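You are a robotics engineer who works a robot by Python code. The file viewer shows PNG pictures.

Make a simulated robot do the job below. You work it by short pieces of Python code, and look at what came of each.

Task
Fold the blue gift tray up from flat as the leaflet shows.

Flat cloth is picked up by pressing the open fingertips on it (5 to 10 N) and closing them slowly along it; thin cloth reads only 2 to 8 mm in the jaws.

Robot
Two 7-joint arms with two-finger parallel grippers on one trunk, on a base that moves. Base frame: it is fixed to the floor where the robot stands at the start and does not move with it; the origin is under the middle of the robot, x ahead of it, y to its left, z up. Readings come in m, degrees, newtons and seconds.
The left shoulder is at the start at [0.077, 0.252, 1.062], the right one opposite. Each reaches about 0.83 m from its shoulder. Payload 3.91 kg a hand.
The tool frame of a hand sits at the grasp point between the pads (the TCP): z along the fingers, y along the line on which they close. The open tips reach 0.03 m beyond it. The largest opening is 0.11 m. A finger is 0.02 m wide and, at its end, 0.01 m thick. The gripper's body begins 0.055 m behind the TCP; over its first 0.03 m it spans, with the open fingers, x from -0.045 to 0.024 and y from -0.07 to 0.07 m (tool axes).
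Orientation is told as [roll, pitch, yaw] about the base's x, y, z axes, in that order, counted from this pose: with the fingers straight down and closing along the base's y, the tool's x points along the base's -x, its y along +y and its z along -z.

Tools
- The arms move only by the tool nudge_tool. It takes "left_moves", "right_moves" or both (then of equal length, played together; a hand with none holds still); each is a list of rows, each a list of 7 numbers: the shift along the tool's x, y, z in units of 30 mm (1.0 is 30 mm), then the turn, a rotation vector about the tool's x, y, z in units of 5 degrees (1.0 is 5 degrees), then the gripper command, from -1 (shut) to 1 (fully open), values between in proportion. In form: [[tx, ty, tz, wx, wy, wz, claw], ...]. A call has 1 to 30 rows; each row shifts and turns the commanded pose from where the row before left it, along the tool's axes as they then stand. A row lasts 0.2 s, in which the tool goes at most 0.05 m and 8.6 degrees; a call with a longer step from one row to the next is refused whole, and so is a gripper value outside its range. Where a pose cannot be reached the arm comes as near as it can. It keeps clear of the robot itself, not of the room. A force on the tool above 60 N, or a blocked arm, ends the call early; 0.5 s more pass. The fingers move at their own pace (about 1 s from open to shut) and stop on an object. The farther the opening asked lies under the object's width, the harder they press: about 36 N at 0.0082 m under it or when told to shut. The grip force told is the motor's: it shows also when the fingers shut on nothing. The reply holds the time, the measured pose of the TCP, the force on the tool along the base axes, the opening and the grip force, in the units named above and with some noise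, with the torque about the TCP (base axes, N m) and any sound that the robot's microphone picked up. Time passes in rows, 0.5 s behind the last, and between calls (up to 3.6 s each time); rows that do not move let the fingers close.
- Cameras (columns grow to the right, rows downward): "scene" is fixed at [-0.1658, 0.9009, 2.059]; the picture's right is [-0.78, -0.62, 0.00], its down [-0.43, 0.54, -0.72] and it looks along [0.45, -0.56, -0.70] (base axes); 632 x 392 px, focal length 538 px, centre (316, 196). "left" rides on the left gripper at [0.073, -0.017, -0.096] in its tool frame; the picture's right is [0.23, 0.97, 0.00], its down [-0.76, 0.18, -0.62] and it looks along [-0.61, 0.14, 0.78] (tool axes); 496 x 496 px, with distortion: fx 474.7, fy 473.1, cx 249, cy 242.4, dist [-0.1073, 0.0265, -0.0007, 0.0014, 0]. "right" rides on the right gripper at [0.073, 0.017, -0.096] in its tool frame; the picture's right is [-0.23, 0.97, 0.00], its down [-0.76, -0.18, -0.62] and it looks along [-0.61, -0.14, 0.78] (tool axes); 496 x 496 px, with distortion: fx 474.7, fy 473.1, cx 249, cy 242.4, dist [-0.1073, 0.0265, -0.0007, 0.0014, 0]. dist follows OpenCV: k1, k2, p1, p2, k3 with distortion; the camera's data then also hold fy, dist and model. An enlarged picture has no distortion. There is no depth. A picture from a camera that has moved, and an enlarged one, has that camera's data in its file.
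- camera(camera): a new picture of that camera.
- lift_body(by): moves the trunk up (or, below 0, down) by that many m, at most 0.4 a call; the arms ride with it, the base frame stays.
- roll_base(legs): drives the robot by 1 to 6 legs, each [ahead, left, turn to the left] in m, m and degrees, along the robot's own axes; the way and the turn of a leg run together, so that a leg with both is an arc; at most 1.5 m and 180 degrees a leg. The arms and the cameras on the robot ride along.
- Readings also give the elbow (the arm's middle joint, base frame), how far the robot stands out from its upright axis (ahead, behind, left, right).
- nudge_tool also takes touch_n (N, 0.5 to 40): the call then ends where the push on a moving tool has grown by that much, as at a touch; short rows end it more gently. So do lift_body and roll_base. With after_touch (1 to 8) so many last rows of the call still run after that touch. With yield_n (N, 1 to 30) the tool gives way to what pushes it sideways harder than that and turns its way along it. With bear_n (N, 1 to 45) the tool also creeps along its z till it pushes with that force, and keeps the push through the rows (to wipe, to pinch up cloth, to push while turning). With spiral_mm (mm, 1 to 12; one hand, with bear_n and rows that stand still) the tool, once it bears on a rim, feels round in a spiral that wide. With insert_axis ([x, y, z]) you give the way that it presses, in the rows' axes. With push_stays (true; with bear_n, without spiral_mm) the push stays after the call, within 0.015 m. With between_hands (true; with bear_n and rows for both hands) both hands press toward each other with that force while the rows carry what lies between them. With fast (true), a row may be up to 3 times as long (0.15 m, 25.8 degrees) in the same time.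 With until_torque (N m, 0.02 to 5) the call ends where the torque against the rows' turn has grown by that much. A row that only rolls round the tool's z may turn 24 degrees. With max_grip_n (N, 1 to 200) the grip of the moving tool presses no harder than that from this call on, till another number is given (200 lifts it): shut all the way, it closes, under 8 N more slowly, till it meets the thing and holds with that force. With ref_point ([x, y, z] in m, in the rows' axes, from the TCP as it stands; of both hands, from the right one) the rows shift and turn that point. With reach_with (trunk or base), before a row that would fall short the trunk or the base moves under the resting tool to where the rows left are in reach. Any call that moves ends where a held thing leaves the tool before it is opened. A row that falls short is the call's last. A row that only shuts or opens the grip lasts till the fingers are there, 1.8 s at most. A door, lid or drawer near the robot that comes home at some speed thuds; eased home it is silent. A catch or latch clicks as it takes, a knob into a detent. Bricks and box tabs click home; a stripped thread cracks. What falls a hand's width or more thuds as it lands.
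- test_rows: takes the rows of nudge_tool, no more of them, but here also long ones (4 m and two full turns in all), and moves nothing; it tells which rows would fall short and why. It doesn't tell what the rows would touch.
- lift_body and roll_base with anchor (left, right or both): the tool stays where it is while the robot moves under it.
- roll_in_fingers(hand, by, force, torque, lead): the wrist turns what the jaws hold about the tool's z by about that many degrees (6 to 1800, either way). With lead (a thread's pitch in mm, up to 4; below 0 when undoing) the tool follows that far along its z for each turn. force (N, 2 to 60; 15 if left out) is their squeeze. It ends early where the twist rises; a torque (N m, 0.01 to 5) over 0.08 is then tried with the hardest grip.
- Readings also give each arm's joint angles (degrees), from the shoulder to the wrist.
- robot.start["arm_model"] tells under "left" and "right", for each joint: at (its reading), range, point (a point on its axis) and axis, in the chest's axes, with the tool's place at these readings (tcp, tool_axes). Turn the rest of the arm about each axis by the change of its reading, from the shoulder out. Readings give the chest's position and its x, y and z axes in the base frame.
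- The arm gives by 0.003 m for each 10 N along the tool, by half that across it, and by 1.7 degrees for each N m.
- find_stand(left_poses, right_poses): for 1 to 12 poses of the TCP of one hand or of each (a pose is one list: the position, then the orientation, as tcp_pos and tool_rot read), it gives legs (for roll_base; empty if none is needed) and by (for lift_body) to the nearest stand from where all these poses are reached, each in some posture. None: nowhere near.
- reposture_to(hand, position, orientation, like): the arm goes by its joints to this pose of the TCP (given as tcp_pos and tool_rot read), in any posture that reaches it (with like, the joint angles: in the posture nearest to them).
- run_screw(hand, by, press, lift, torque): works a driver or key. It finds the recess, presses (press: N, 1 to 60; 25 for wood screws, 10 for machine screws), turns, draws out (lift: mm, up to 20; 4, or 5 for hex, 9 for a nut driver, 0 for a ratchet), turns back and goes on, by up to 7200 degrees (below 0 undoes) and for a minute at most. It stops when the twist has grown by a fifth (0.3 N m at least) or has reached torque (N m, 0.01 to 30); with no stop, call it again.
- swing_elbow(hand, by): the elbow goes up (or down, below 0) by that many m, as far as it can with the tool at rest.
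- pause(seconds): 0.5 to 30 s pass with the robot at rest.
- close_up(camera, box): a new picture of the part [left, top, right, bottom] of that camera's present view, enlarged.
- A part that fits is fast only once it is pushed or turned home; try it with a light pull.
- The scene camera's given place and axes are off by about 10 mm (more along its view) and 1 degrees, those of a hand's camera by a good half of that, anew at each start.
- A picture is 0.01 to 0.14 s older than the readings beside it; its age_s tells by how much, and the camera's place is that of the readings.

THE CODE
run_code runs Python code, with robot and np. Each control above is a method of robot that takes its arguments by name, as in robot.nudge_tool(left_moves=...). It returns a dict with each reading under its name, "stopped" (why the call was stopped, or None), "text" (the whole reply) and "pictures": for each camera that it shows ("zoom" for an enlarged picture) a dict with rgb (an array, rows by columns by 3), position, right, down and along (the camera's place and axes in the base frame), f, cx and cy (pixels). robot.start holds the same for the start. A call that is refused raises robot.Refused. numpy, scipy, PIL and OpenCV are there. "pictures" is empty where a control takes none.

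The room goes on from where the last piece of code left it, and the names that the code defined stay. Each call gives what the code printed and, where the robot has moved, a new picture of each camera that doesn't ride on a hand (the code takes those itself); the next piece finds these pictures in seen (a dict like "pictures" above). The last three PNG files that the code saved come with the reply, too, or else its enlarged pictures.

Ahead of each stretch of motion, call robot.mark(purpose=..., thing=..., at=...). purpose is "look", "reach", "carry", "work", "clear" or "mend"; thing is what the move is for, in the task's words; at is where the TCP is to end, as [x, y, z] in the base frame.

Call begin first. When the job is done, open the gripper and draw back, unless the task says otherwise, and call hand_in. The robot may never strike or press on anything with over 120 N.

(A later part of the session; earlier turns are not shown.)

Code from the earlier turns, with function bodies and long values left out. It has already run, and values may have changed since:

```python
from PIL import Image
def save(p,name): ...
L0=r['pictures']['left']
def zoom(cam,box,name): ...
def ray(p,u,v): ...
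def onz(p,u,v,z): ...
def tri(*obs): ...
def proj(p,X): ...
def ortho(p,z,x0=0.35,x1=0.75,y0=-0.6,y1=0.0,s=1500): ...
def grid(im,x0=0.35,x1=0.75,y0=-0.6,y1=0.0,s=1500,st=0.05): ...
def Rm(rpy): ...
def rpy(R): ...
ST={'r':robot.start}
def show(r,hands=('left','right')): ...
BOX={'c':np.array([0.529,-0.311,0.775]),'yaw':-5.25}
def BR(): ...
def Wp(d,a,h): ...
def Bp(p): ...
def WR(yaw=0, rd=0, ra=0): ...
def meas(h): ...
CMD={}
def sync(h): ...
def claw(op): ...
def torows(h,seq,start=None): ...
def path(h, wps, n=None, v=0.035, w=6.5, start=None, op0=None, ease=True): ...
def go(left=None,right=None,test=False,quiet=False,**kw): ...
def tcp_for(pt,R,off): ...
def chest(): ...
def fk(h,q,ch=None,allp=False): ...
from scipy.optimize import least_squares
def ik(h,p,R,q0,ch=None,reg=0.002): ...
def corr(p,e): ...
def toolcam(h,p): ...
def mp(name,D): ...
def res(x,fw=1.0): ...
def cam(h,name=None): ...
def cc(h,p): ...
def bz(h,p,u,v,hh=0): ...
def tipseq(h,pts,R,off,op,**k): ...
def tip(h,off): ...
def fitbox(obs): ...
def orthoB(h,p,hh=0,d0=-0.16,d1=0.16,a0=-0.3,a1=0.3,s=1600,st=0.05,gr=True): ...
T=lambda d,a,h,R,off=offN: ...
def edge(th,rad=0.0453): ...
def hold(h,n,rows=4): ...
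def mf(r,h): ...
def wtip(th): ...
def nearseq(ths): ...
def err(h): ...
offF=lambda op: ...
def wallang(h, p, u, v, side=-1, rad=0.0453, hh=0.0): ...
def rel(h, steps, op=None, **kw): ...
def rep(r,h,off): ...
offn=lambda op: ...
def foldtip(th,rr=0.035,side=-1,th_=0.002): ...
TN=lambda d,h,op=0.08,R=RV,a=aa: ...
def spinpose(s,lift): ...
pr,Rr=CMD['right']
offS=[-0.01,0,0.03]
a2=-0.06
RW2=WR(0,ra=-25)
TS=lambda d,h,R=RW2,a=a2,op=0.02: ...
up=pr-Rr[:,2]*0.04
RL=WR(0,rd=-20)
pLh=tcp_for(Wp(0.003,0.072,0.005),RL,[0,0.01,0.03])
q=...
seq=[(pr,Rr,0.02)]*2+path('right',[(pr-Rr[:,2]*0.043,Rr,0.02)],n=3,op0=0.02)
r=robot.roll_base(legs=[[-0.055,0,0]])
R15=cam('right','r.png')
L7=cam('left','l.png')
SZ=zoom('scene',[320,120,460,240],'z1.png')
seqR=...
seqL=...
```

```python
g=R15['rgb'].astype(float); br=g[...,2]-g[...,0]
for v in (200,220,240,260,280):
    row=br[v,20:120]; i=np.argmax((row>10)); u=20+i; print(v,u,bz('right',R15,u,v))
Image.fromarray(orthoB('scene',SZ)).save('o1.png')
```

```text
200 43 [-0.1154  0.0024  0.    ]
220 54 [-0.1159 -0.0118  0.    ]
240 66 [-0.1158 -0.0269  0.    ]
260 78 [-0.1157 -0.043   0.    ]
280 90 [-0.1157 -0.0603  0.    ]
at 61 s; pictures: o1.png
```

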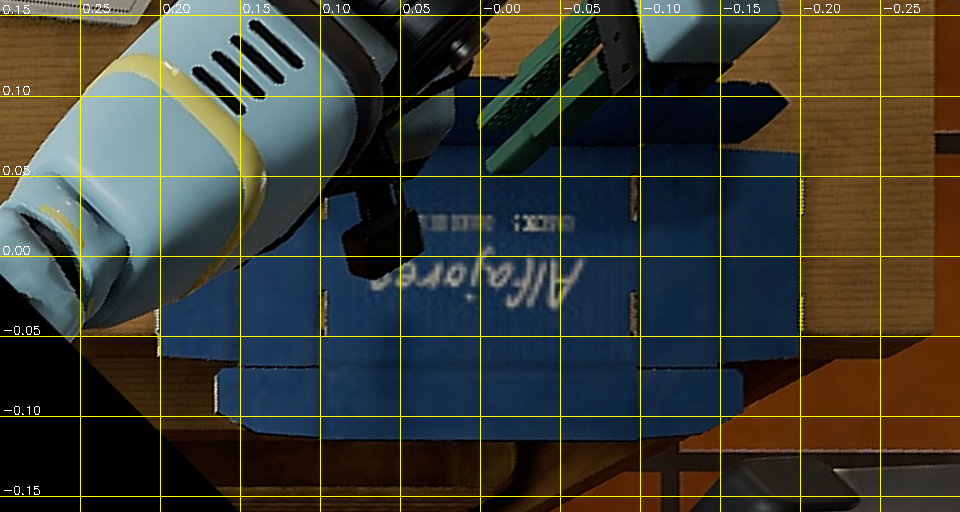

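```python
robot.mark(purpose='reach',thing='blue gift tray (second long wall)',at=list(seqR[-1][0]))
r=go(left=seqL,right=seqR); rep(r,'right',offS)
robot.mark(purpose='work',thing='blue gift tray (hold the base panel down)',at=list(pLh-[0,0,0.005]))
r=hold('left',22,rows=5); print(tip('left',[0,0.01,0.03]),tip('right',offS))
R16=cam('right','r.png'); SZ=zoom('scene',[350,140,460,235],'z1.png')
```

```text
t 65.0 stopped: None
  left [0.4743, -0.2409, 0.8386] [-20.2, -0.2, -7.3] F [0.7, 0.1, 0.1] T [-0.03, -0.02, 0.01] op 0.0 28.2 q [114.7, 32.8, -86.9, 101.1, -88.3, 71.7, -115.2]
  right [0.3092, -0.3537, 0.811] [0.1, -25.0, -7.4] F [0.4, -0.7, -0.1] T [-0.01, 0.0, -0.04] op 0.0205 0.0 q [126.5, 17.5, -110.0, 137.6, 57.6, -88.9, 126.1]
  >> ["left joints allow a turn about the tool's z of: [50.0, -290.0]", "right joints allow a turn about the tool's z of: [60.0, -230.0]"]
65.0 None tip [-0.1247 -0.0598 -0.013 ] F [ 0.5 -0.6 -0.1] T [-0.01 -0.   -0.04] op 0.0205 0.0 | other F [0.7 0.2 0.1] [0.0025 0.0735 0.0376]
t 66.2 stopped: None
  left [0.4735, -0.2404, 0.8314] [-20.5, -0.6, -7.3] F [-2.4, 3.2, 20.4] T [0.05, 0.09, 0.05] op 0.0 27.8 q [113.7, 32.9, -87.1, 100.9, -89.3, 70.8, -115.7]
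  >> ["left joints allow a turn about the tool's z of: [50.0, -280.0]"]
[ 0.002   0.0727 -0.0012] [-0.1256 -0.0598 -0.013 ]
4.13 times; it has an f, cx and cy of its own
at 66 s; pictures: scene, r.png, z1.png
```

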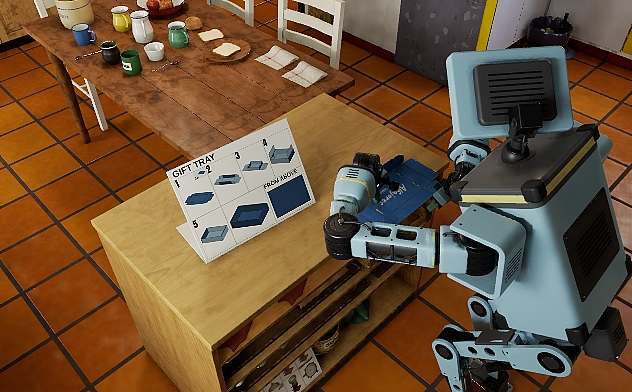

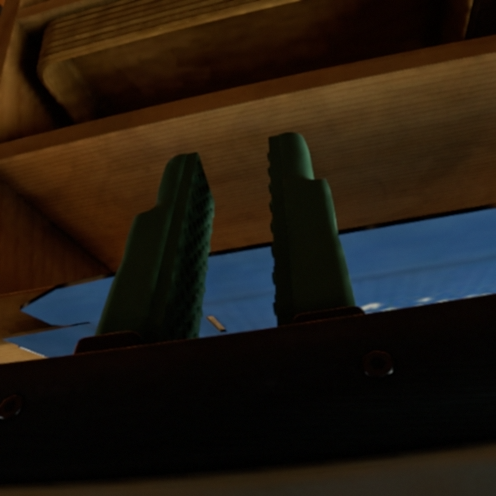

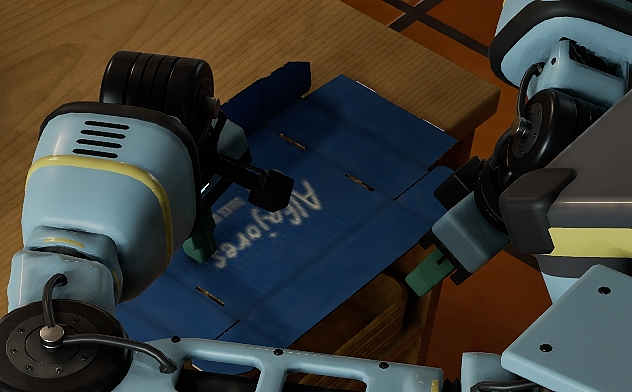

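```python
sync('right')
seq=[TS(-0.117,-0.0135),TS(-0.1105,-0.013)]
for th in (3,8,15,24,35,47,60):
    e_=edge(th); seq.append(TS(e_[0]+0.0062,e_[1]+0.001-0.0118))
for th,tl in ((75,-23),(90,-20),(105,-17),(120,-14),(133,-12),(144,-11),(152,-10)):
    seq.append(TS(*foldtip(th,rr=0.033 if th<100 else 0.035),R=WR(0,ra=tl)))
seq+=[seq[-1]]*3
for s_ in seq: print(Bp(s_[0]+s_[1]@np.array(offS)))
go(right=seq,test=True)
```

```text
[-0.117  -0.06   -0.0135]
[-0.1105 -0.06   -0.013 ]
[-0.1092 -0.06   -0.0104]
[-0.1089 -0.06   -0.0065]
[-0.1078 -0.06   -0.0011]
[-0.1054 -0.06    0.0056]
[-0.1011 -0.06    0.0132]
[-0.0949 -0.06    0.0203]
[-0.0866 -0.06    0.0264]
[-0.0807 -0.06    0.0324]
[-0.0722 -0.06    0.034 ]
[-0.0631 -0.06    0.0353]
[-0.0544 -0.06    0.0323]
[-0.0478 -0.06    0.028 ]
[-0.0431 -0.06    0.0232]
[-0.0402 -0.06    0.0192]
[-0.0402 -0.06    0.0192]
[-0.0402 -0.06    0.0192]
[-0.0402 -0.06    0.0192]
every row is in reach
at 66 s; pictures: scene
```

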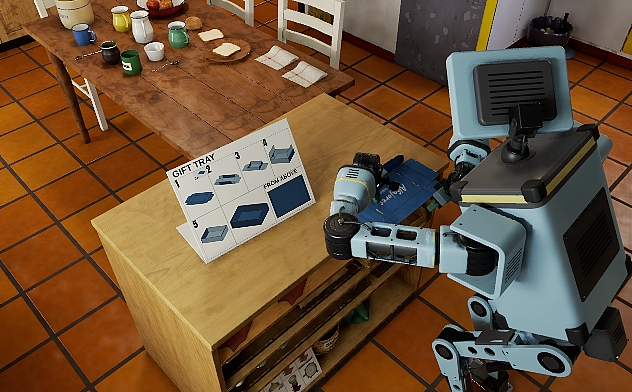

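```python
robot.mark(purpose='work',thing='blue gift tray (fold the second long wall up)',at=list(seq[-1][0]))
r=go(right=seq,quiet=True); rep(r,'right',offS)
R17=cam('right','r.png'); SZ=zoom('scene',[350,140,460,235],'z1.png')
```

```text
70.1 None tip [-0.0387 -0.0603  0.0233] F [-2.2  0.7  5. ] T [ 0.08  0.   -0.01] op 0.0206 0.0 | other F [-0.4  1.1 23.7] [0.0021 0.0737 0.0304]
4.13 times; it has an f, cx and cy of its own
at 70 s; pictures: scene, r.png, z1.png
```

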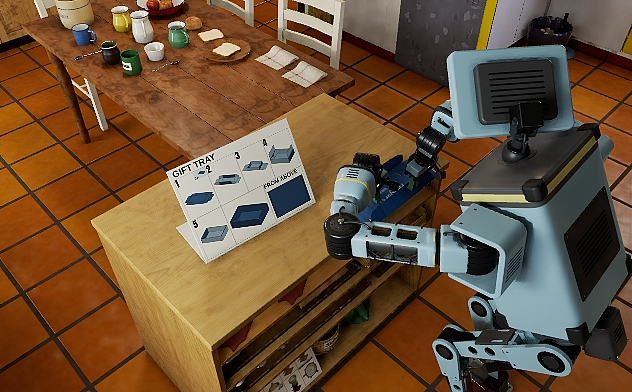

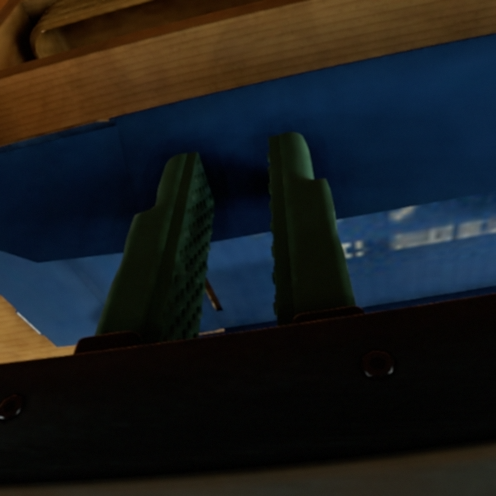

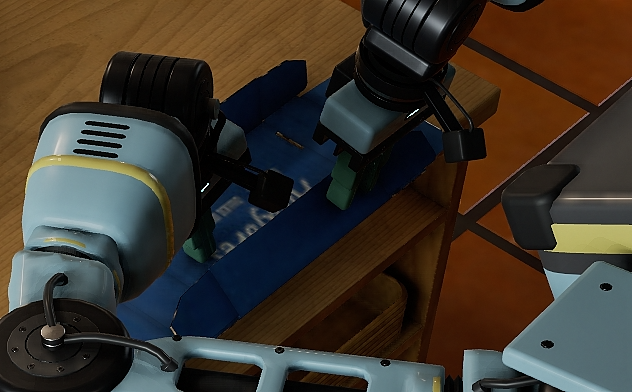

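```python
print(wallang('right',R17,245,234),wallang('right',R17,450,201))
R0v=WR(0)
TC=lambda d,a,h,R=R0v,op=0.0:(tcp_for(Wp(d,a,h),R,[0,0,0.03]),R,op)
wp=[TS(*foldtip(125),R=WR(0,ra=-9)),TS(-0.072,0.032,R=WR(0,ra=-6),a=-0.068,op=0.015),TC(-0.099,-0.10,0.02,WR(0,ra=-2),0.004),TC(-0.099,-0.141,0.012)]
seq=path('right',wp,v=0.016)
print(len(seq))
robot.mark(purpose='reach',thing='blue gift tray (near right ear)',at=list(seq[-1][0]))
r=go(right=seq,quiet=True); rep(r,'right',[0,0,0.03])
R18=cam('right','r.png'); SZ=zoom('scene',[350,140,460,235],'z1.png')
```

```text
None None
9
73.1 None tip [-0.096  -0.1411  0.014 ] F [0.  0.  0.2] T [ 0.   -0.03  0.02] op 0.0001 28.4 | other F [-1.3  1.5 22.4] [0.0021 0.0736 0.0304]
4.13 times; it has an f, cx and cy of its own
at 73 s; pictures: scene, r.png, z1.png
```

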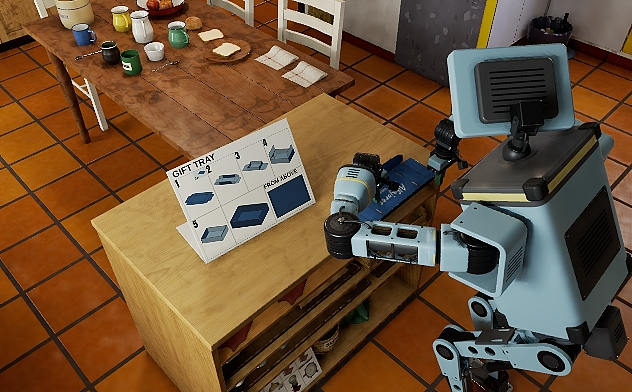

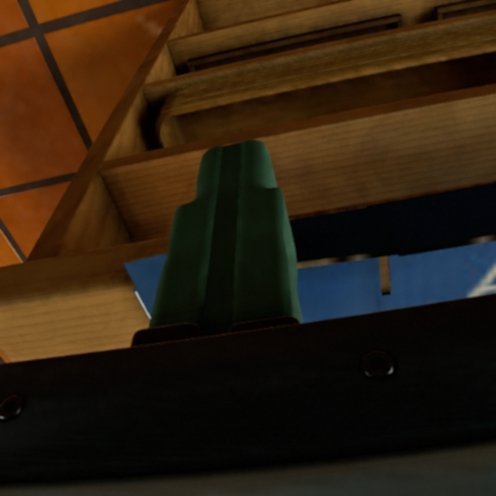

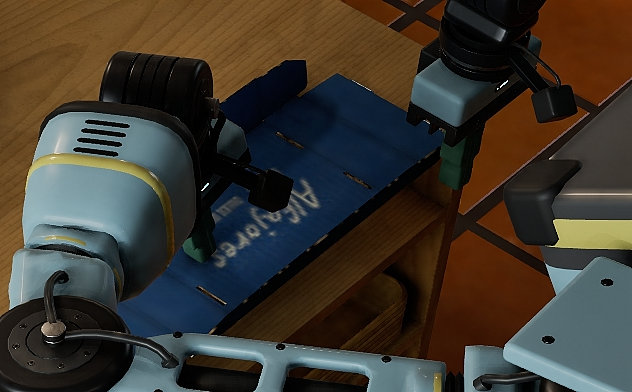

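```python
RZ=zoom('right',[330,170,496,336],'z1.png')
print(wallang('right',R18,420,253),wallang('right',R18,480,245),wallang('scene',SZ,300,254))
print(bz('right',R18,386,294),bz('right',R18,124,263),bz('right',R18,480,186,-0.001))
def earpt(phi,sa,sd,r_=0.042,lean=0.004):
    f=np.radians(phi); u_=np.array([np.sin(f),np.cos(f)]); n_=np.array([-np.cos(f),np.sin(f)])   # (inward d, outward a)
    k=0.0016+0.0075*(abs(np.cos(f))+abs(np.sin(f)))+0.0025
    q=r_*u_+k*n_
    return sd*(0.0702+lean-q[0]), sa*(0.0985+q[1])
for ph in (0,30,60,90,120,150,162): print(ph,np.round(earpt(ph,-1,-1),4))
```

```text
2.86 times; it has an f, cx and cy of its own
[(75.6, -0.095), (-161.1, -0.08)] [(76.3, -0.079), (-162.2, -0.054)] [(75.3, 0.048), (-135.2, -0.02)]
[-0.0207 -0.0976  0.    ] [-0.0606 -0.1991  0.    ] [-0.0674 -0.0617 -0.001 ]
0 [-0.0858 -0.1405]
30 [-0.0656 -0.142 ]
60 [-0.045  -0.1319]
90 [-0.0322 -0.1101]
120 [-0.0307 -0.0899]
150 [-0.0408 -0.0693]
162 [-0.0483 -0.0627]
at 73 s; pictures: z1.png
```

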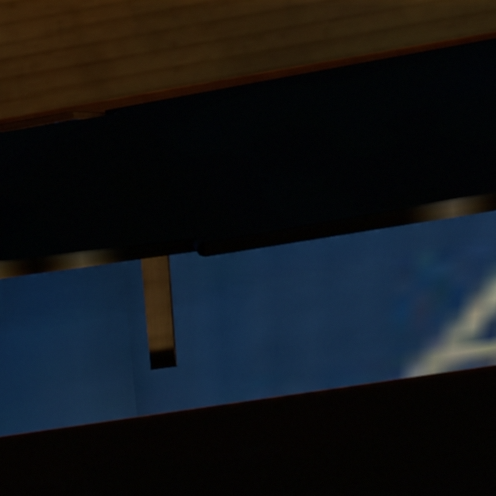

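```python
BOX['c']=Wp(0.0015,0,0); sync('right')
a3=-0.083
seq=[TC(-0.098,-0.122,0.02),TC(-0.097,-0.098,0.027),TS(-0.080,0.031,R=R0v,a=-0.086,op=0)]
seq+=[TS(*foldtip(th),R=R0v,a=a3,op=0) for th in (95,115,135,150,162,170,174,174,174)]
robot.mark(purpose='mend',thing='blue gift tray (second long wall sprang back)',at=list(seq[-1][0]))
r=go(right=seq,quiet=True); rep(r,'right',offS); print(foldtip(174))
R19=cam('right','r.png'); SZ=zoom('scene',[350,140,460,235],'z1.png')
```

```text
76.0 None tip [-0.0393 -0.0837  0.0143] F [-7.9 -4.1 19.4] T [-0.02  0.03  0.02] op 0.0001 27.9 | other F [ 1.3  1.  21.6] [0.0005 0.0736 0.0304]
(np.float64(-0.03560079058864574), np.float64(0.006647540005104428))
4.13 times; it has an f, cx and cy of its own
at 76 s; pictures: scene, r.png, z1.png
```

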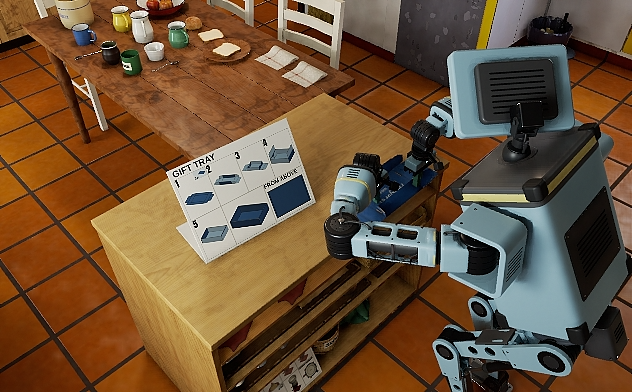

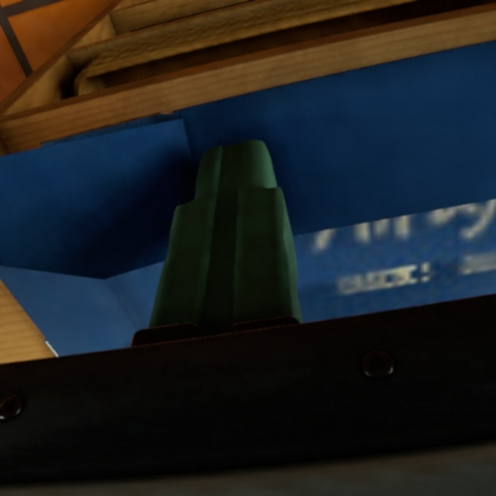

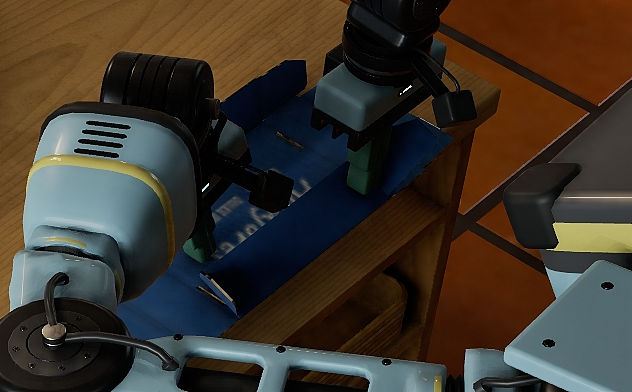

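```python
SZ2=zoom('scene',[360,190,410,230],'z1.png'); L8=cam('left','l.png'); print(r['text'])
```

```text
9.80 times; it has an f, cx and cy of its own
clock: 76.0
left_tcp_pos: [0.4738, -0.2407, 0.8314]
left_tool_rot: [-20.6, -0.9, -7.2]
left_contact_force: [1.0, 0.1, 22.7]
left_mean force: [1.47, 0.85, 21.61]
left_still pressing with: 22
left_torque: [-0.01, 0.03, 0.01]
left_opening: 0.0
left_finger_force: 28.4
left_joint angles: [112.9, 32.9, -87.3, 100.6, -89.9, 70.0, -116.0]
left_elbow: [0.3641, 0.1119, 1.0188]
right_tcp_pos: [0.4038, -0.3902, 0.8453]
right_tool_rot: [0.0, -0.1, -7.5]
right_contact_force: [-5.2, -2.7, 15.5]
right_mean force: [-8.41, -3.02, 19.39]
right_torque: [-0.02, 0.03, 0.02]
right_opening: 0.0001
right_finger_force: 27.9
right_joint angles: [126.0, 28.2, -99.6, 109.9, 90.5, -81.7, 83.7]
right_elbow: [0.3057, -0.6768, 1.0754]
right joints allow a turn about the tool's z of: [90.0, -250.0]
trunk travel left (down, up): [-0.325, 0.19]
robot x, y, heading: [-0.043, -0.2643, -5.4]
stands out: [0.56, 0.313, 0.472, 0.447]
chest position: [0.0153, -0.2648, 1.073]
chest axes: [[0.8438, -0.0789, -0.5308], [0.0932, 0.9956, 0.0002], [0.5284, -0.0496, 0.8475]]
at 77 s; pictures: z1.png, l.png
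```

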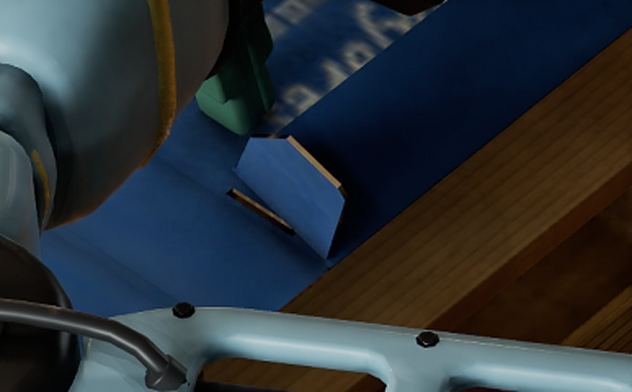

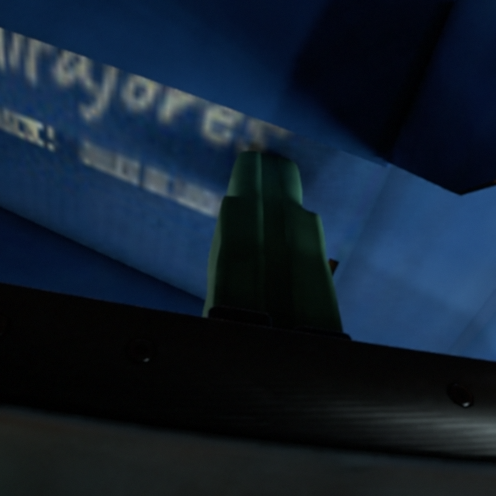

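```python
seq=[TS(*foldtip(th),R=R0v,a=a3,op=0) for th in (162,148,130,110)]+[TS(-0.074,0.033,R=R0v,a=a3,op=0),TC(-0.096,-0.09,0.028),TC(-0.101,-0.115,0.02),TC(-0.101,-0.138,0.013)]
robot.mark(purpose='reach',thing='blue gift tray (near right ear)',at=list(seq[-1][0]))
r=go(right=seq,quiet=True); rep(r,'right',[0,0,0.03]); print([l for l in r['text'].split('\n') if not l.startswith(('left_','right_'))])
R20=cam('right','r.png'); SZ=zoom('scene',[350,140,460,235],'z1.png'); L9=cam('left','l.png')
```

```text
78.6 None tip [-0.1026 -0.1373  0.0124] F [0.8 0.7 0.4] T [-0.    0.01  0.  ] op 0.0001 27.6 | other F [-1.5  0.1 22.3] [0.0006 0.0736 0.0304]
['clock: 78.6', "right joints allow a turn about the tool's z of: [80.0, -260.0]", 'trunk travel left (down, up): [-0.325, 0.19]', 'robot x, y, heading: [-0.0431, -0.2643, -5.4]', 'stands out: [0.561, 0.312, 0.472, 0.509]', 'chest position: [0.0162, -0.2647, 1.0744]', 'chest axes: [[0.843, -0.0789, -0.532], [0.0932, 0.9956, 0.0001], [0.5297, -0.0496, 0.8467]]']
4.13 times; it has an f, cx and cy of its own
at 79 s; pictures: scene, r.png, z1.png, l.png
```

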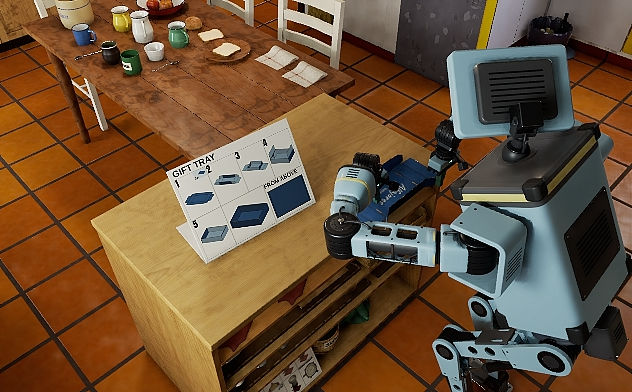

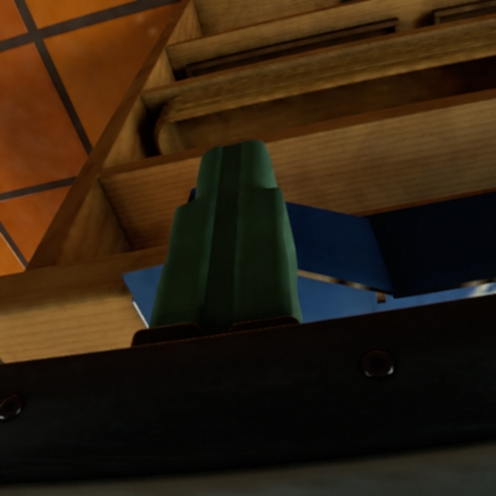

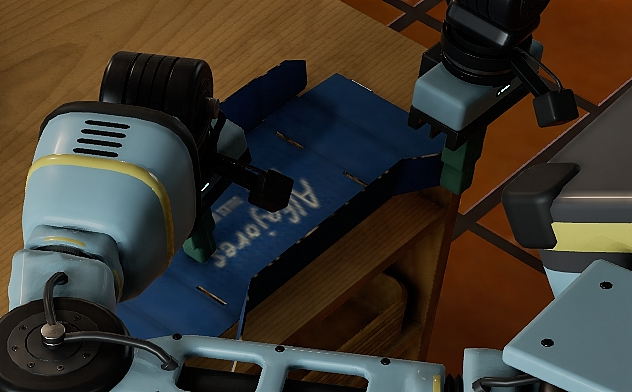

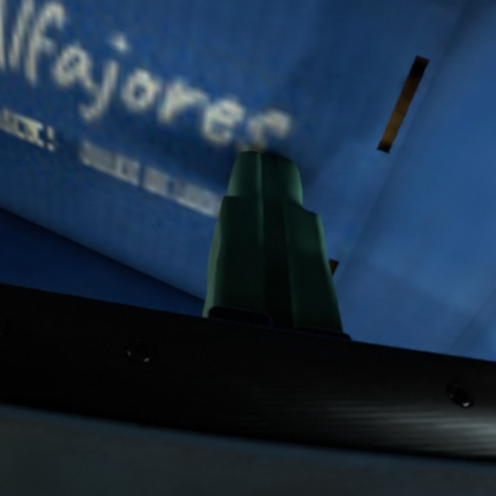

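```python
print('wall',wallang('right',R20,397,297),wallang('right',R20,480,286))
print('ear bottom',bz('right',R20,370,217,0.0015),bz('right',R20,290,203,0.0015),bz('right',R20,193,190,0.005))
print('ear top',bz('right',R20,392,296,0.044),bz('right',R20,300,275,0.044))
print('slots',bz('left',L9,417,57),bz('left',L9,429,60),bz('left',L9,377,150),bz('left',L9,389,153),bz('right',R20,381,303),bz('right',R20,123,273))
SZ2=zoom('scene',[360,190,410,230],'z1.png');SZ3=zoom('scene',[400,160,450,200],'z2.png')
```

```text
wall [(87.0, -0.1), (178.2, -0.092)] [(88.2, -0.077), (176.4, -0.058)]
ear bottom [-0.0689 -0.0998  0.0015] [-0.0811 -0.1268  0.0015] [-0.0959 -0.1574  0.005 ]
ear top [-0.072  -0.1012  0.044 ] [-0.086  -0.1256  0.044 ]
slots [-0.0507  0.0937  0.    ] [-0.0511  0.0969  0.    ] [-0.0222  0.0939  0.    ] [-0.0227  0.0975  0.    ] [-0.0212 -0.0981  0.    ] [-0.0614 -0.1984  0.    ]
9.80 times; it has an f, cx and cy of its own
9.80 times; it has an f, cx and cy of its own
at 79 s; pictures: z1.png, z2.png
```

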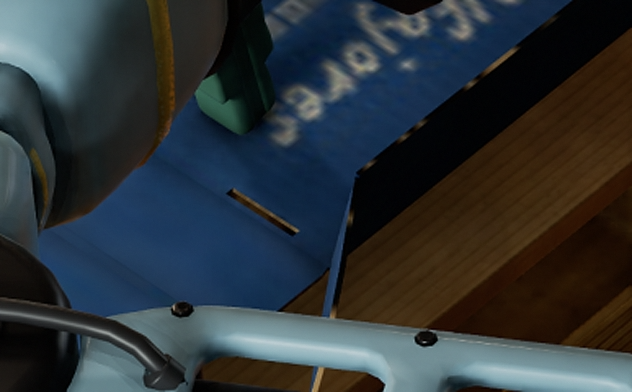

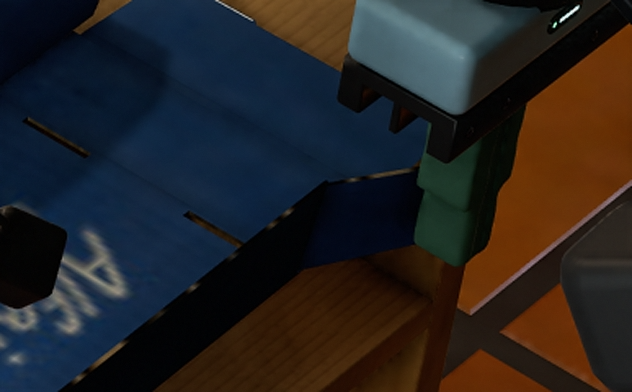

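```python
sync('right')
def earseq(sa,sd,phis,lean=0.001,h=0.009,R=R0v,r_=0.042): return [TC(*earpt(p_,sa,sd,r_=r_,lean=lean),h,R) for p_ in phis]
seq=earseq(-1,-1,[-12,3,20,38,56,74,92,110,126,140,150,150,150])
robot.mark(purpose='work',thing='blue gift tray (fold the near right ear in)',at=list(seq[-1][0]))
r=go(right=seq,quiet=True); rep(r,'right',[0,0,0.03]); print(earpt(150,-1,-1,lean=0.001))
R21=cam('right','r.png'); SZ=zoom('scene',[350,140,460,235],'z1.png')
```

```text
81.3 None tip [-0.0367 -0.0698  0.0093] F [0.4 0.2 0.1] T [0. 0. 0.] op 0.0001 28.1 | other F [-0.9  1.2 22.7] [0.0006 0.0736 0.0304]
(np.float64(-0.03777670058029216), np.float64(-0.06929952830524522))
4.13 times; it has an f, cx and cy of its own
at 81 s; pictures: scene, r.png, z1.png
```

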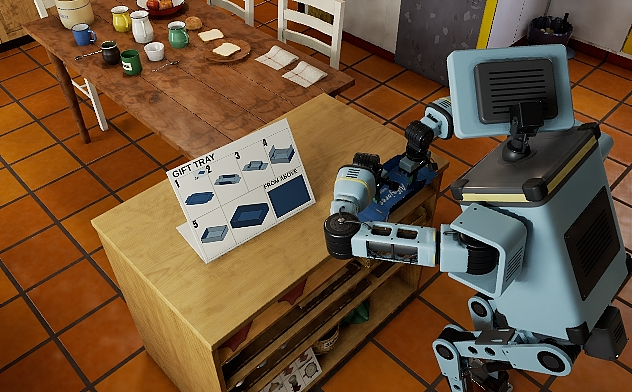

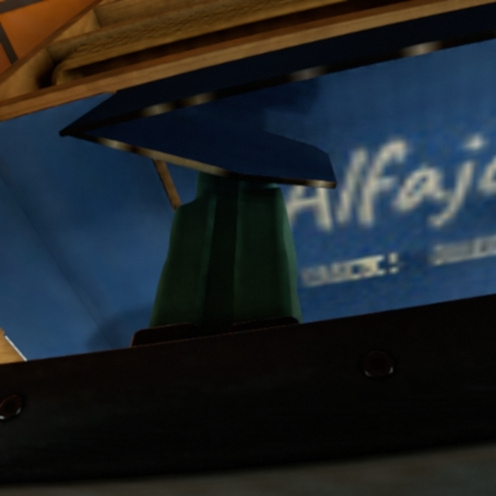

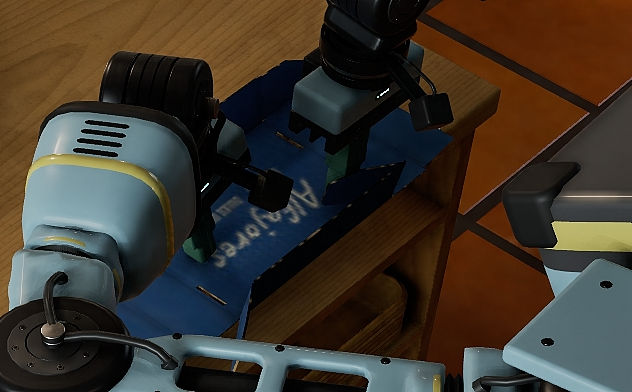

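```python
a_=bz('right',R21,62,133,0.0453); b_=bz('right',R21,225,178,0.0453); print(a_,b_,np.degrees(np.arctan2(b_[0]-a_[0],-(b_[1]-a_[1]))))
print(wallang('right',R21,300,80),wallang('right',R21,450,46))
```

```text
[-0.0749 -0.1008  0.0453] [-0.056  -0.0695  0.0453] 148.91298062267003
[(84.6, -0.049), (-125.2, -0.048)] [(83.8, -0.02), (-123.6, 0.007)]
at 81 s; pictures: none, as the robot has not moved
```

```python
seq=earseq(-1,-1,[157,157])
r=go(right=seq,quiet=True); rep(r,'right',[0,0,0.03])
wp=[TC(*earpt(130,-1,-1,lean=0.001),0.011),TC(*earpt(100,-1,-1,lean=0.001),0.014),TC(-0.02,-0.13,0.024),TC(0.045,-0.143,0.054),TC(0.092,-0.143,0.054),TC(0.099,-0.141,0.03),TC(0.097,-0.14,0.009)]
seq=path('right',wp,v=0.024); print(len(seq))
robot.mark(purpose='reach',thing='blue gift tray (far right ear)',at=list(seq[-1][0]))
r=go(right=seq[:6],quiet=True); rep(r,'right',[0,0,0.03])
R22=cam('right','r.png'); SZ=zoom('scene',[350,140,460,235],'z1.png')
```

```text
81.9 None tip [-0.0399 -0.0659  0.0084] F [-0.6 -0.3 -0.6] T [ 0.01 -0.04  0.01] op 0.0001 28.4 | other F [-1.8  1.1 22.5] [0.0006 0.0736 0.0304]
12
83.6 None tip [ 0.0174 -0.1437  0.0471] F [-0.7  0.5 -0.3] T [-0.01  0.01  0.02] op 0.0001 28.2 | other F [ 0.1  2.5 21.8] [0.0006 0.0736 0.0304]
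4.13 times; it has an f, cx and cy of its own
at 84 s; pictures: scene, r.png, z1.png
```

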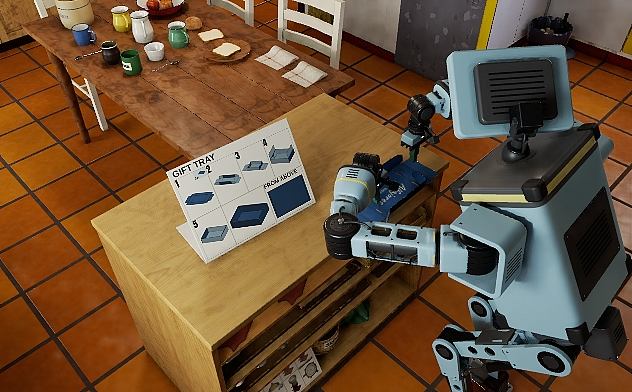

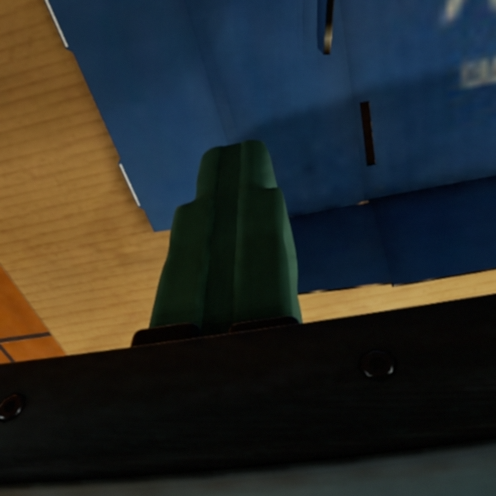

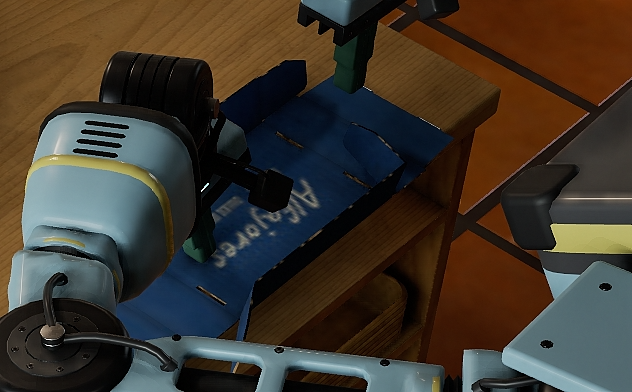

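```python
print('far wall',wallang('right',R22,450,277,side=1),'bottom',bz('right',R22,450,186),'ear tip',bz('right',R22,326,52,0.008))
r=go(right=seq[6:],quiet=True); rep(r,'right',[0,0,0.03])
sync('right')
seq=earseq(-1,1,[0,15,32,50,68,86,104,122,138,150,157,157],lean=0.002)
go(right=seq,test=True)
robot.mark(purpose='work',thing='blue gift tray (fold the far right ear in)',at=list(seq[-1][0]))
r=go(right=seq,quiet=True); rep(r,'right',[0,0,0.03]); print(earpt(157,-1,1,lean=0.002))
R23=cam('right','r.png'); SZ=zoom('scene',[350,140,460,235],'z1.png')
```

```text
far wall [(73.9, -0.077), (18.1, -0.067)] bottom [ 0.0714 -0.0638  0.    ] ear tip [-0.     -0.1102  0.008 ]
85.2 None tip [ 0.0981 -0.1395  0.0076] F [0.2 0.  0. ] T [0.   0.   0.02] op 0.0001 27.7 | other F [-0.7  0.  22.8] [0.0006 0.0736 0.0304]
every row is in reach
87.9 None tip [ 0.0419 -0.0677  0.0106] F [ 0.2 -0.1 -1. ] T [0.02 0.   0.02] op 0.0001 28.4 | other F [-1.3  1.5 21.8] [0.0006 0.0736 0.0304]
(np.float64(0.042962729563804314), np.float64(-0.06528334914385223))
4.13 times; it has an f, cx and cy of its own
at 88 s; pictures: scene, r.png, z1.png
```

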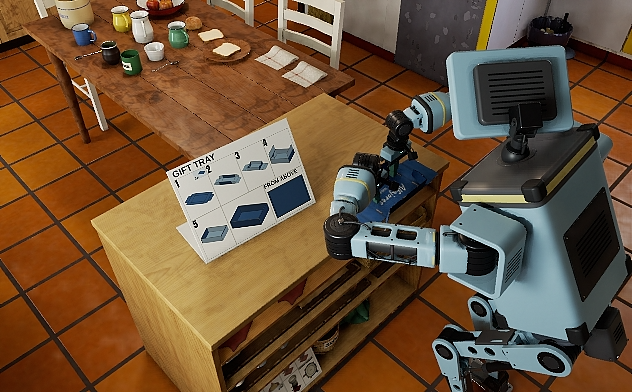

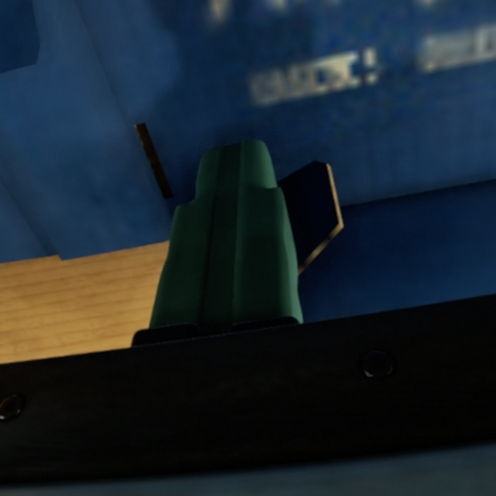

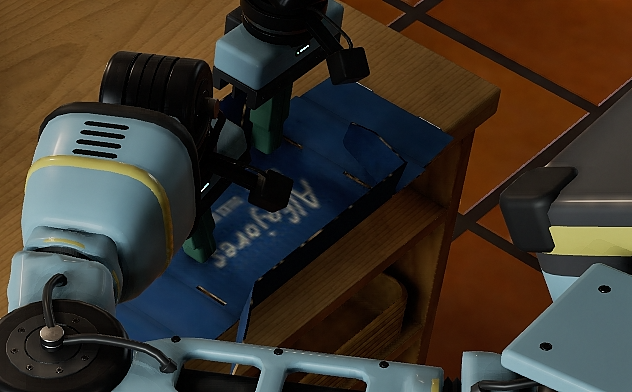

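```python
def earP(sa,sd,th,ph,r_,z_):
    t,f=np.radians(th),np.radians(ph)
    w=np.array([sd*np.cos(t),0,np.sin(t)]); n=np.array([-sd*np.sin(t),0,np.cos(t)])
    return np.array([sd*0.0702,sa*0.0992,0.0])+z_*w+r_*(np.cos(f)*np.array([0,sa,0])+np.sin(f)*n)
EARC={'tipT':(0.064,0.029),'tipB':(0.064,0.0055),'top':(0.040,0.043),'root':(0.0,0.044),'botB':(0.060,0.0015)}
def fitear(sa,sd,obs,x0=(80,120)):
    def f(y): return np.concatenate([proj(cc(h,p),Wp(*earP(sa,sd,y[0],y[1],*EARC[n])))[0]-[u,v] for h,p,n,u,v in obs])
    s=least_squares(f,x0); print('wall %.1f ear %.1f'%tuple(s.x),s.fun.round(1)); return s.x
fitear(-1,1,[('right',R23,'tipT',341,225),('right',R23,'tipB',327,164)])
fitear(-1,-1,[('scene',SZ,'root',402,160),('scene',SZ,'tipT',349,124),('scene',SZ,'top',374,131)],(85,80))
```

```text
wall 76.4 ear 154.3 [-1.2 -0.6  0.3  1.3]
wall 85.4 ear 76.7 [ 1.   1.3  2.5  2.7 -1.6  1.3]
at 88 s; pictures: none, as the robot has not moved
```

```python
print('leaflet corner',bz('left',L0,105,193,0.0),bz('left',L0,433,321,0.0))
sync('right')
RRh=WR(0,rd=20)
pRh=tcp_for(Wp(-0.002,-0.058,0.003),RRh,[0,-0.01,0.03])
seq=path('right',[TC(0.015,-0.062,0.010,WR(0,rd=8)),(pRh,RRh,0.0)],n=6)
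robot.mark(purpose='reach',thing='blue gift tray (base panel, to hold it)',at=list(pRh))
r=go(right=seq,quiet=True); rep(r,'right',[0,-0.01,0.03])
robot.mark(purpose='work',thing='blue gift tray (hold the base panel down)',at=list(pRh-[0,0,0.003]))
r=hold('right',18); print(r['left_contact_force'])
R24=cam('right','r.png'); SZ=zoom('scene',[350,140,460,235],'z1.png')
```

```text
leaflet corner [0.1418 0.218  0.    ] [0.1844 0.6341 0.    ]
89.4 None tip [-0.0015 -0.0579  0.001 ] F [ 1.   0.5 -0.7] T [ 0.01  0.   -0.02] op 0.0001 28.3 | other F [-0.6  0.6 21.4] [0.0006 0.0736 0.0304]
t 90.4 stopped: None
  right [0.4548, -0.3712, 0.8311] [20.2, -0.5, -7.8] F [-2.5, -3.8, 19.6] T [-0.06, 0.08, 0.05] op 0.0001 27.9 q [118.1, 32.9, -94.3, 103.0, 91.3, -65.1, 71.1]
  >> ["right joints allow a turn about the tool's z of: [100.0, -240.0]"]
[1.0, 0.9, 20.3]
4.13 times; it has an f, cx and cy of its own
at 90 s; pictures: scene, r.png, z1.png
```

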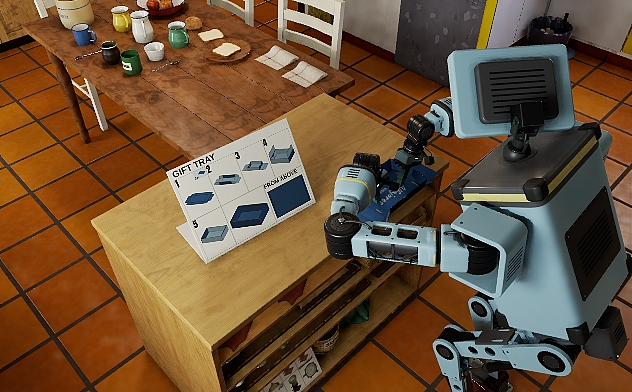

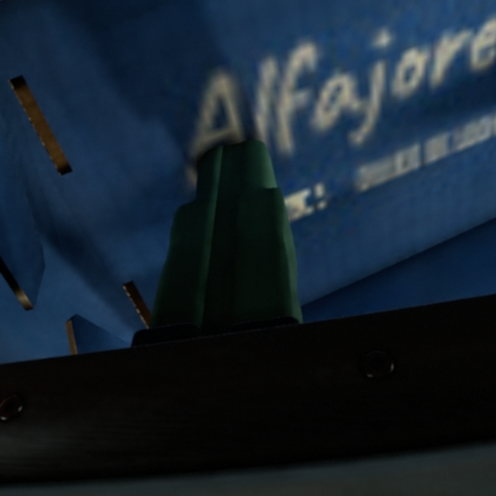

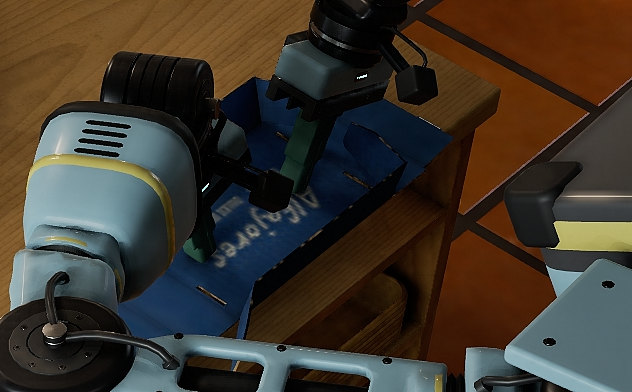

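```python
sync('left'); pl,Rl=CMD['left']
wp=[TC(0.01,0.085,0.035,WR(0,rd=-15)),TC(0.055,0.125,0.058,WR(0,rd=-6)),TC(0.094,0.139,0.054,WR(0,rd=-2)),TC(0.10,0.14,0.03),TC(0.098,0.14,0.009)]
seq=path('left',wp,v=0.024); print(len(seq))
def earseqL(sd,phis,lean): return [TC(*earpt(p_,1,sd,lean=lean),0.009,WR(0,rd=-12*np.clip((p_-60)/90,0,1))) for p_ in phis]
seq2=earseqL(1,[0,15,32,50,68,86,104,122,138,150,158,158],0.002)
go(left=seq+seq2,test=True)
robot.mark(purpose='reach',thing='blue gift tray (far left ear)',at=list(seq[-1][0]))
r=go(left=seq[:4],quiet=True); rep(r,'left',[0,0,0.03])
L10=cam('left','l.png'); R25=cam('right','r.png')
```

```text
10
every row is in reach
92.3 None tip [0.0308 0.1066 0.0396] F [-1.3 -0.1 -0.5] T [ 0.04 -0.01 -0.03] op 0.0 27.7 | other F [-3.1 -3.9 16.9] [-0.0011 -0.0581  0.0301]
at 92 s; pictures: scene, l.png, r.png
```

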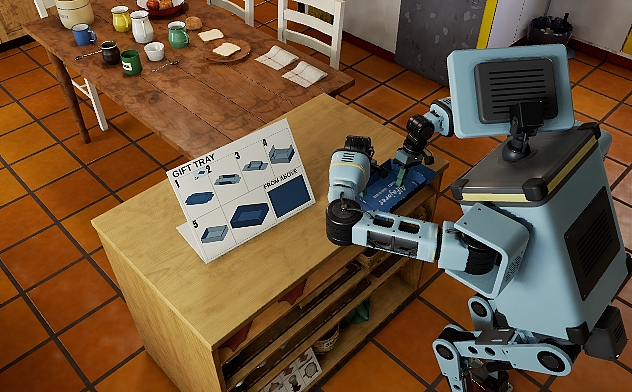

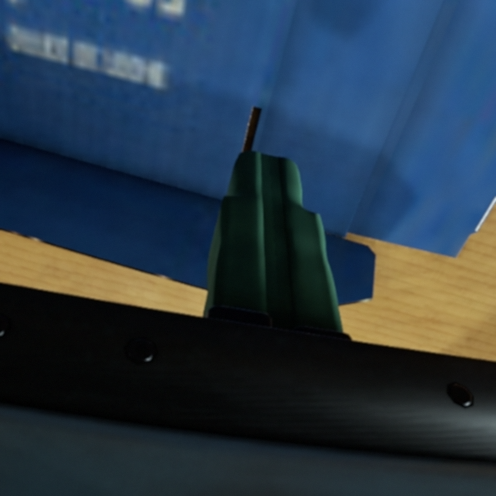

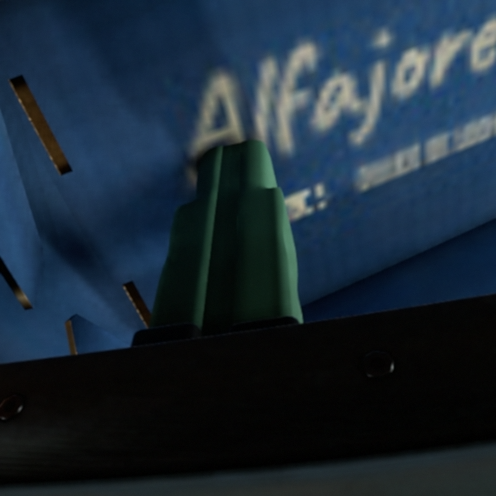

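```python
print('err',BR().T@err('left'),'far wall',wallang('left',L10,100,254,side=1),'bottom',bz('left',L10,100,165),bz('left',L10,256,107))
sync('left')
r=go(left=seq[4:],quiet=True); rep(r,'left',[0,0,0.03]); print('err',BR().T@err('left'))
sync('left')
robot.mark(purpose='work',thing='blue gift tray (fold the far left ear in)',at=list(seq2[-1][0]))
r=go(left=seq2,quiet=True); rep(r,'left',[0,0,0.03]); print(earpt(158,1,1,lean=0.002))
L11=cam('left','l.png'); R25=cam('right','r.png')
```

```text
err [ 0.0017 -0.0005 -0.0115] far wall [(81.4, 0.055), (4.8, 0.038)] bottom [0.0666 0.0345 0.    ] [0.0206 0.0962 0.    ]
93.9 None tip [0.0986 0.1423 0.0089] F [ 0.4 -0.1 -0.6] T [-0.01 -0.   -0.01] op 0.0 27.8 | other F [-3.5 -4.4 16.8] [-0.001  -0.058   0.0301]
err [ 0.0006  0.0022 -0.0001]
96.6 None tip [0.0441 0.0624 0.0097] F [ 0.2  0.  -0.5] T [-0.    0.01  0.01] op 0.0 28.7 | other F [-3.4 -4.  17.1] [-0.0009 -0.0579  0.0301]
(np.float64(0.04361257613231667), np.float64(0.06475160977915148))
at 97 s; pictures: scene, l.png, r.png
```

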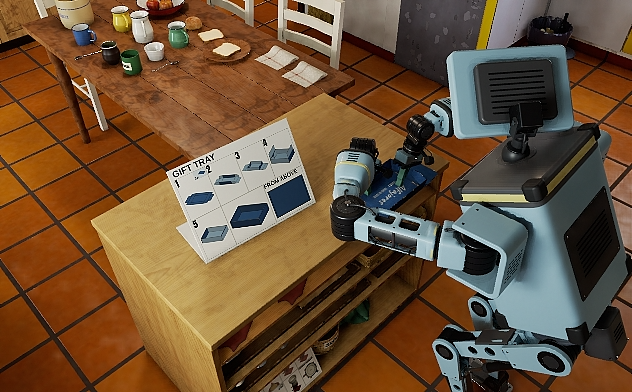

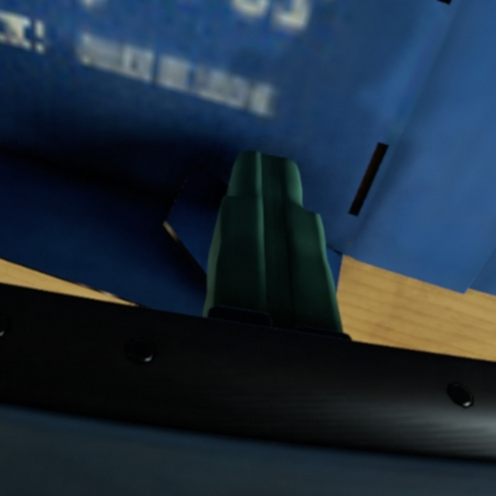

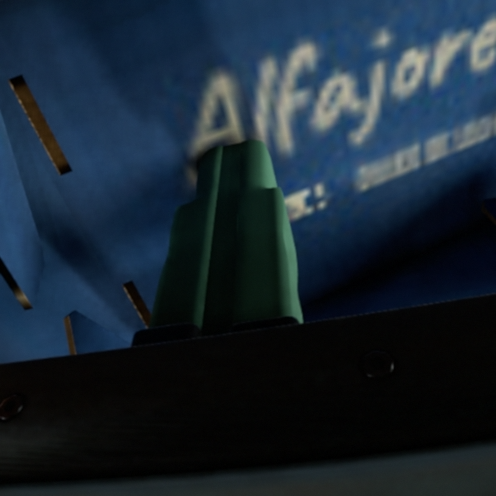

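```python
sync('left')
wp=[TC(*earpt(130,1,1,lean=0.002),0.011,WR(0,rd=-9)),TC(*earpt(100,1,1,lean=0.002),0.014,WR(0,rd=-6)),TC(0.018,0.128,0.024,WR(0,rd=-3)),TC(-0.045,0.13,0.056),TC(-0.088,0.12,0.06)]
seq=path('left',wp,v=0.024); print(len(seq))
robot.mark(purpose='reach',thing='blue gift tray (near left ear)',at=list(TC(-0.118,0.11,0.009)[0]))
r=go(left=seq,quiet=True); rep(r,'left',[0,0,0.03])
L12=cam('left','l.png'); SZ=zoom('scene',[340,140,460,240],'z1.png')
```

```text
10
99.0 None tip [-0.0898  0.1204  0.0584] F [-0.2  0.7  0. ] T [-0.01 -0.   -0.01] op 0.0 28.3 | other F [-1.5 -3.5 17.8] [-0.0009 -0.0579  0.0301]
3.92 times; it has an f, cx and cy of its own
at 99 s; pictures: scene, l.png, z1.png
```

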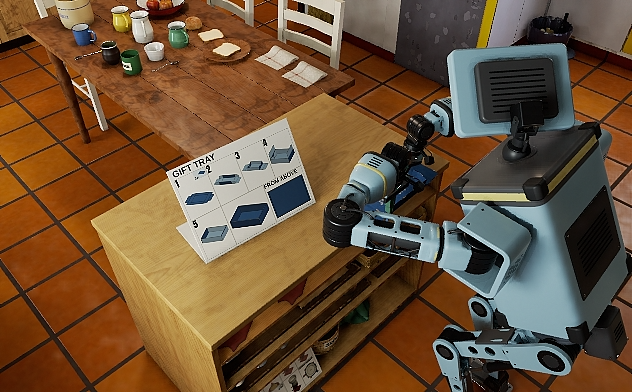

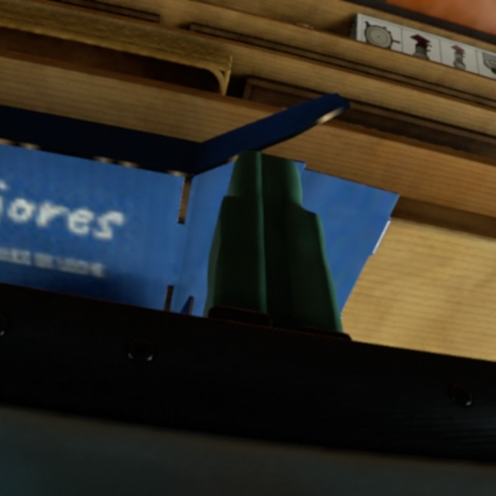

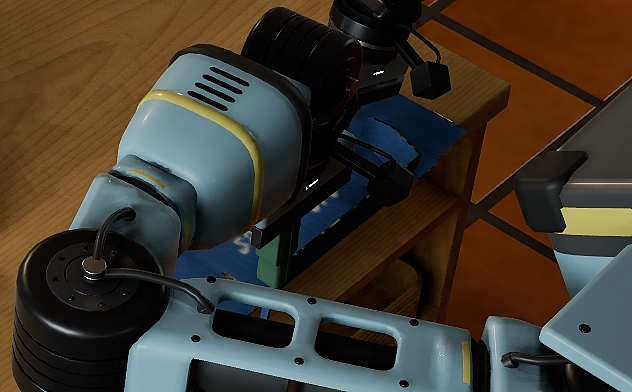

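```python
y=fitear(1,-1,[('left',L12,'root',192,175),('left',L12,'tipT',350,103),('left',L12,'top',305,130)],(87,-40))
print(bz('left',L12,399,195),bz('left',L12,390,218),bz('left',L12,184,224))
sync('left')
e0=earpt(y[1]-13,1,-1,lean=0.002); print(e0)
seq=path('left',[TC(e0[0],e0[1],0.048),TC(e0[0],e0[1],0.010)],n=4)
phis=list(np.linspace(y[1],140,11))+[151,158,158]
seq2=earseqL(-1,phis,0.001)
go(left=seq+seq2,test=True)
```

```text
wall 80.0 ear -33.5 [ 3.2 -2.8  4.1 -1.7 -6.2  3. ]
[-0.0628  0.198   0.    ] [-0.0489  0.1993  0.    ] [-0.0211  0.0985  0.    ]
(np.float64(-0.11277243692121552), np.float64(0.11677733286719869))
every row is in reach
at 99 s; pictures: scene
```

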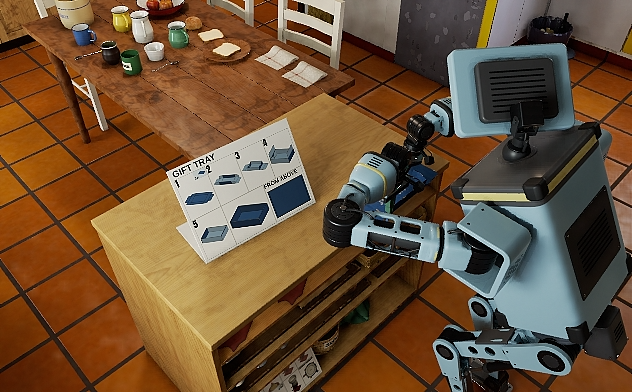

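```python
seq=path('left',[TC(-0.117,0.114,0.05),TC(-0.118,0.115,0.010)],n=5)
r=go(left=seq,quiet=True); rep(r,'left',[0,0,0.03]); sync('left')
robot.mark(purpose='work',thing='blue gift tray (fold the near left ear in)',at=list(seq2[-1][0]))
r=go(left=seq2,quiet=True); rep(r,'left',[0,0,0.03]); print(earpt(158,1,-1,lean=0.001))
L13=cam('left','l.png'); R26=cam('right','r.png')
```

```text
101.0 None tip [-0.1173  0.1166  0.0111] F [-0.2  0.2  0.4] T [ 0.01 -0.01 -0.01] op 0.0 27.9 | other F [-2.  -2.3 16.7] [-0.0009 -0.0579  0.0301]
104.3 None tip [-0.0426  0.0622  0.0122] F [-0.9  0.5 -0.2] T [-0.02 -0.01  0.  ] op 0.0 27.6 | other F [-0.5 -2.3 17.2] [-0.0008 -0.0578  0.0301]
(np.float64(-0.04261257613231667), np.float64(0.06475160977915148))
at 104 s; pictures: scene, l.png, r.png
```

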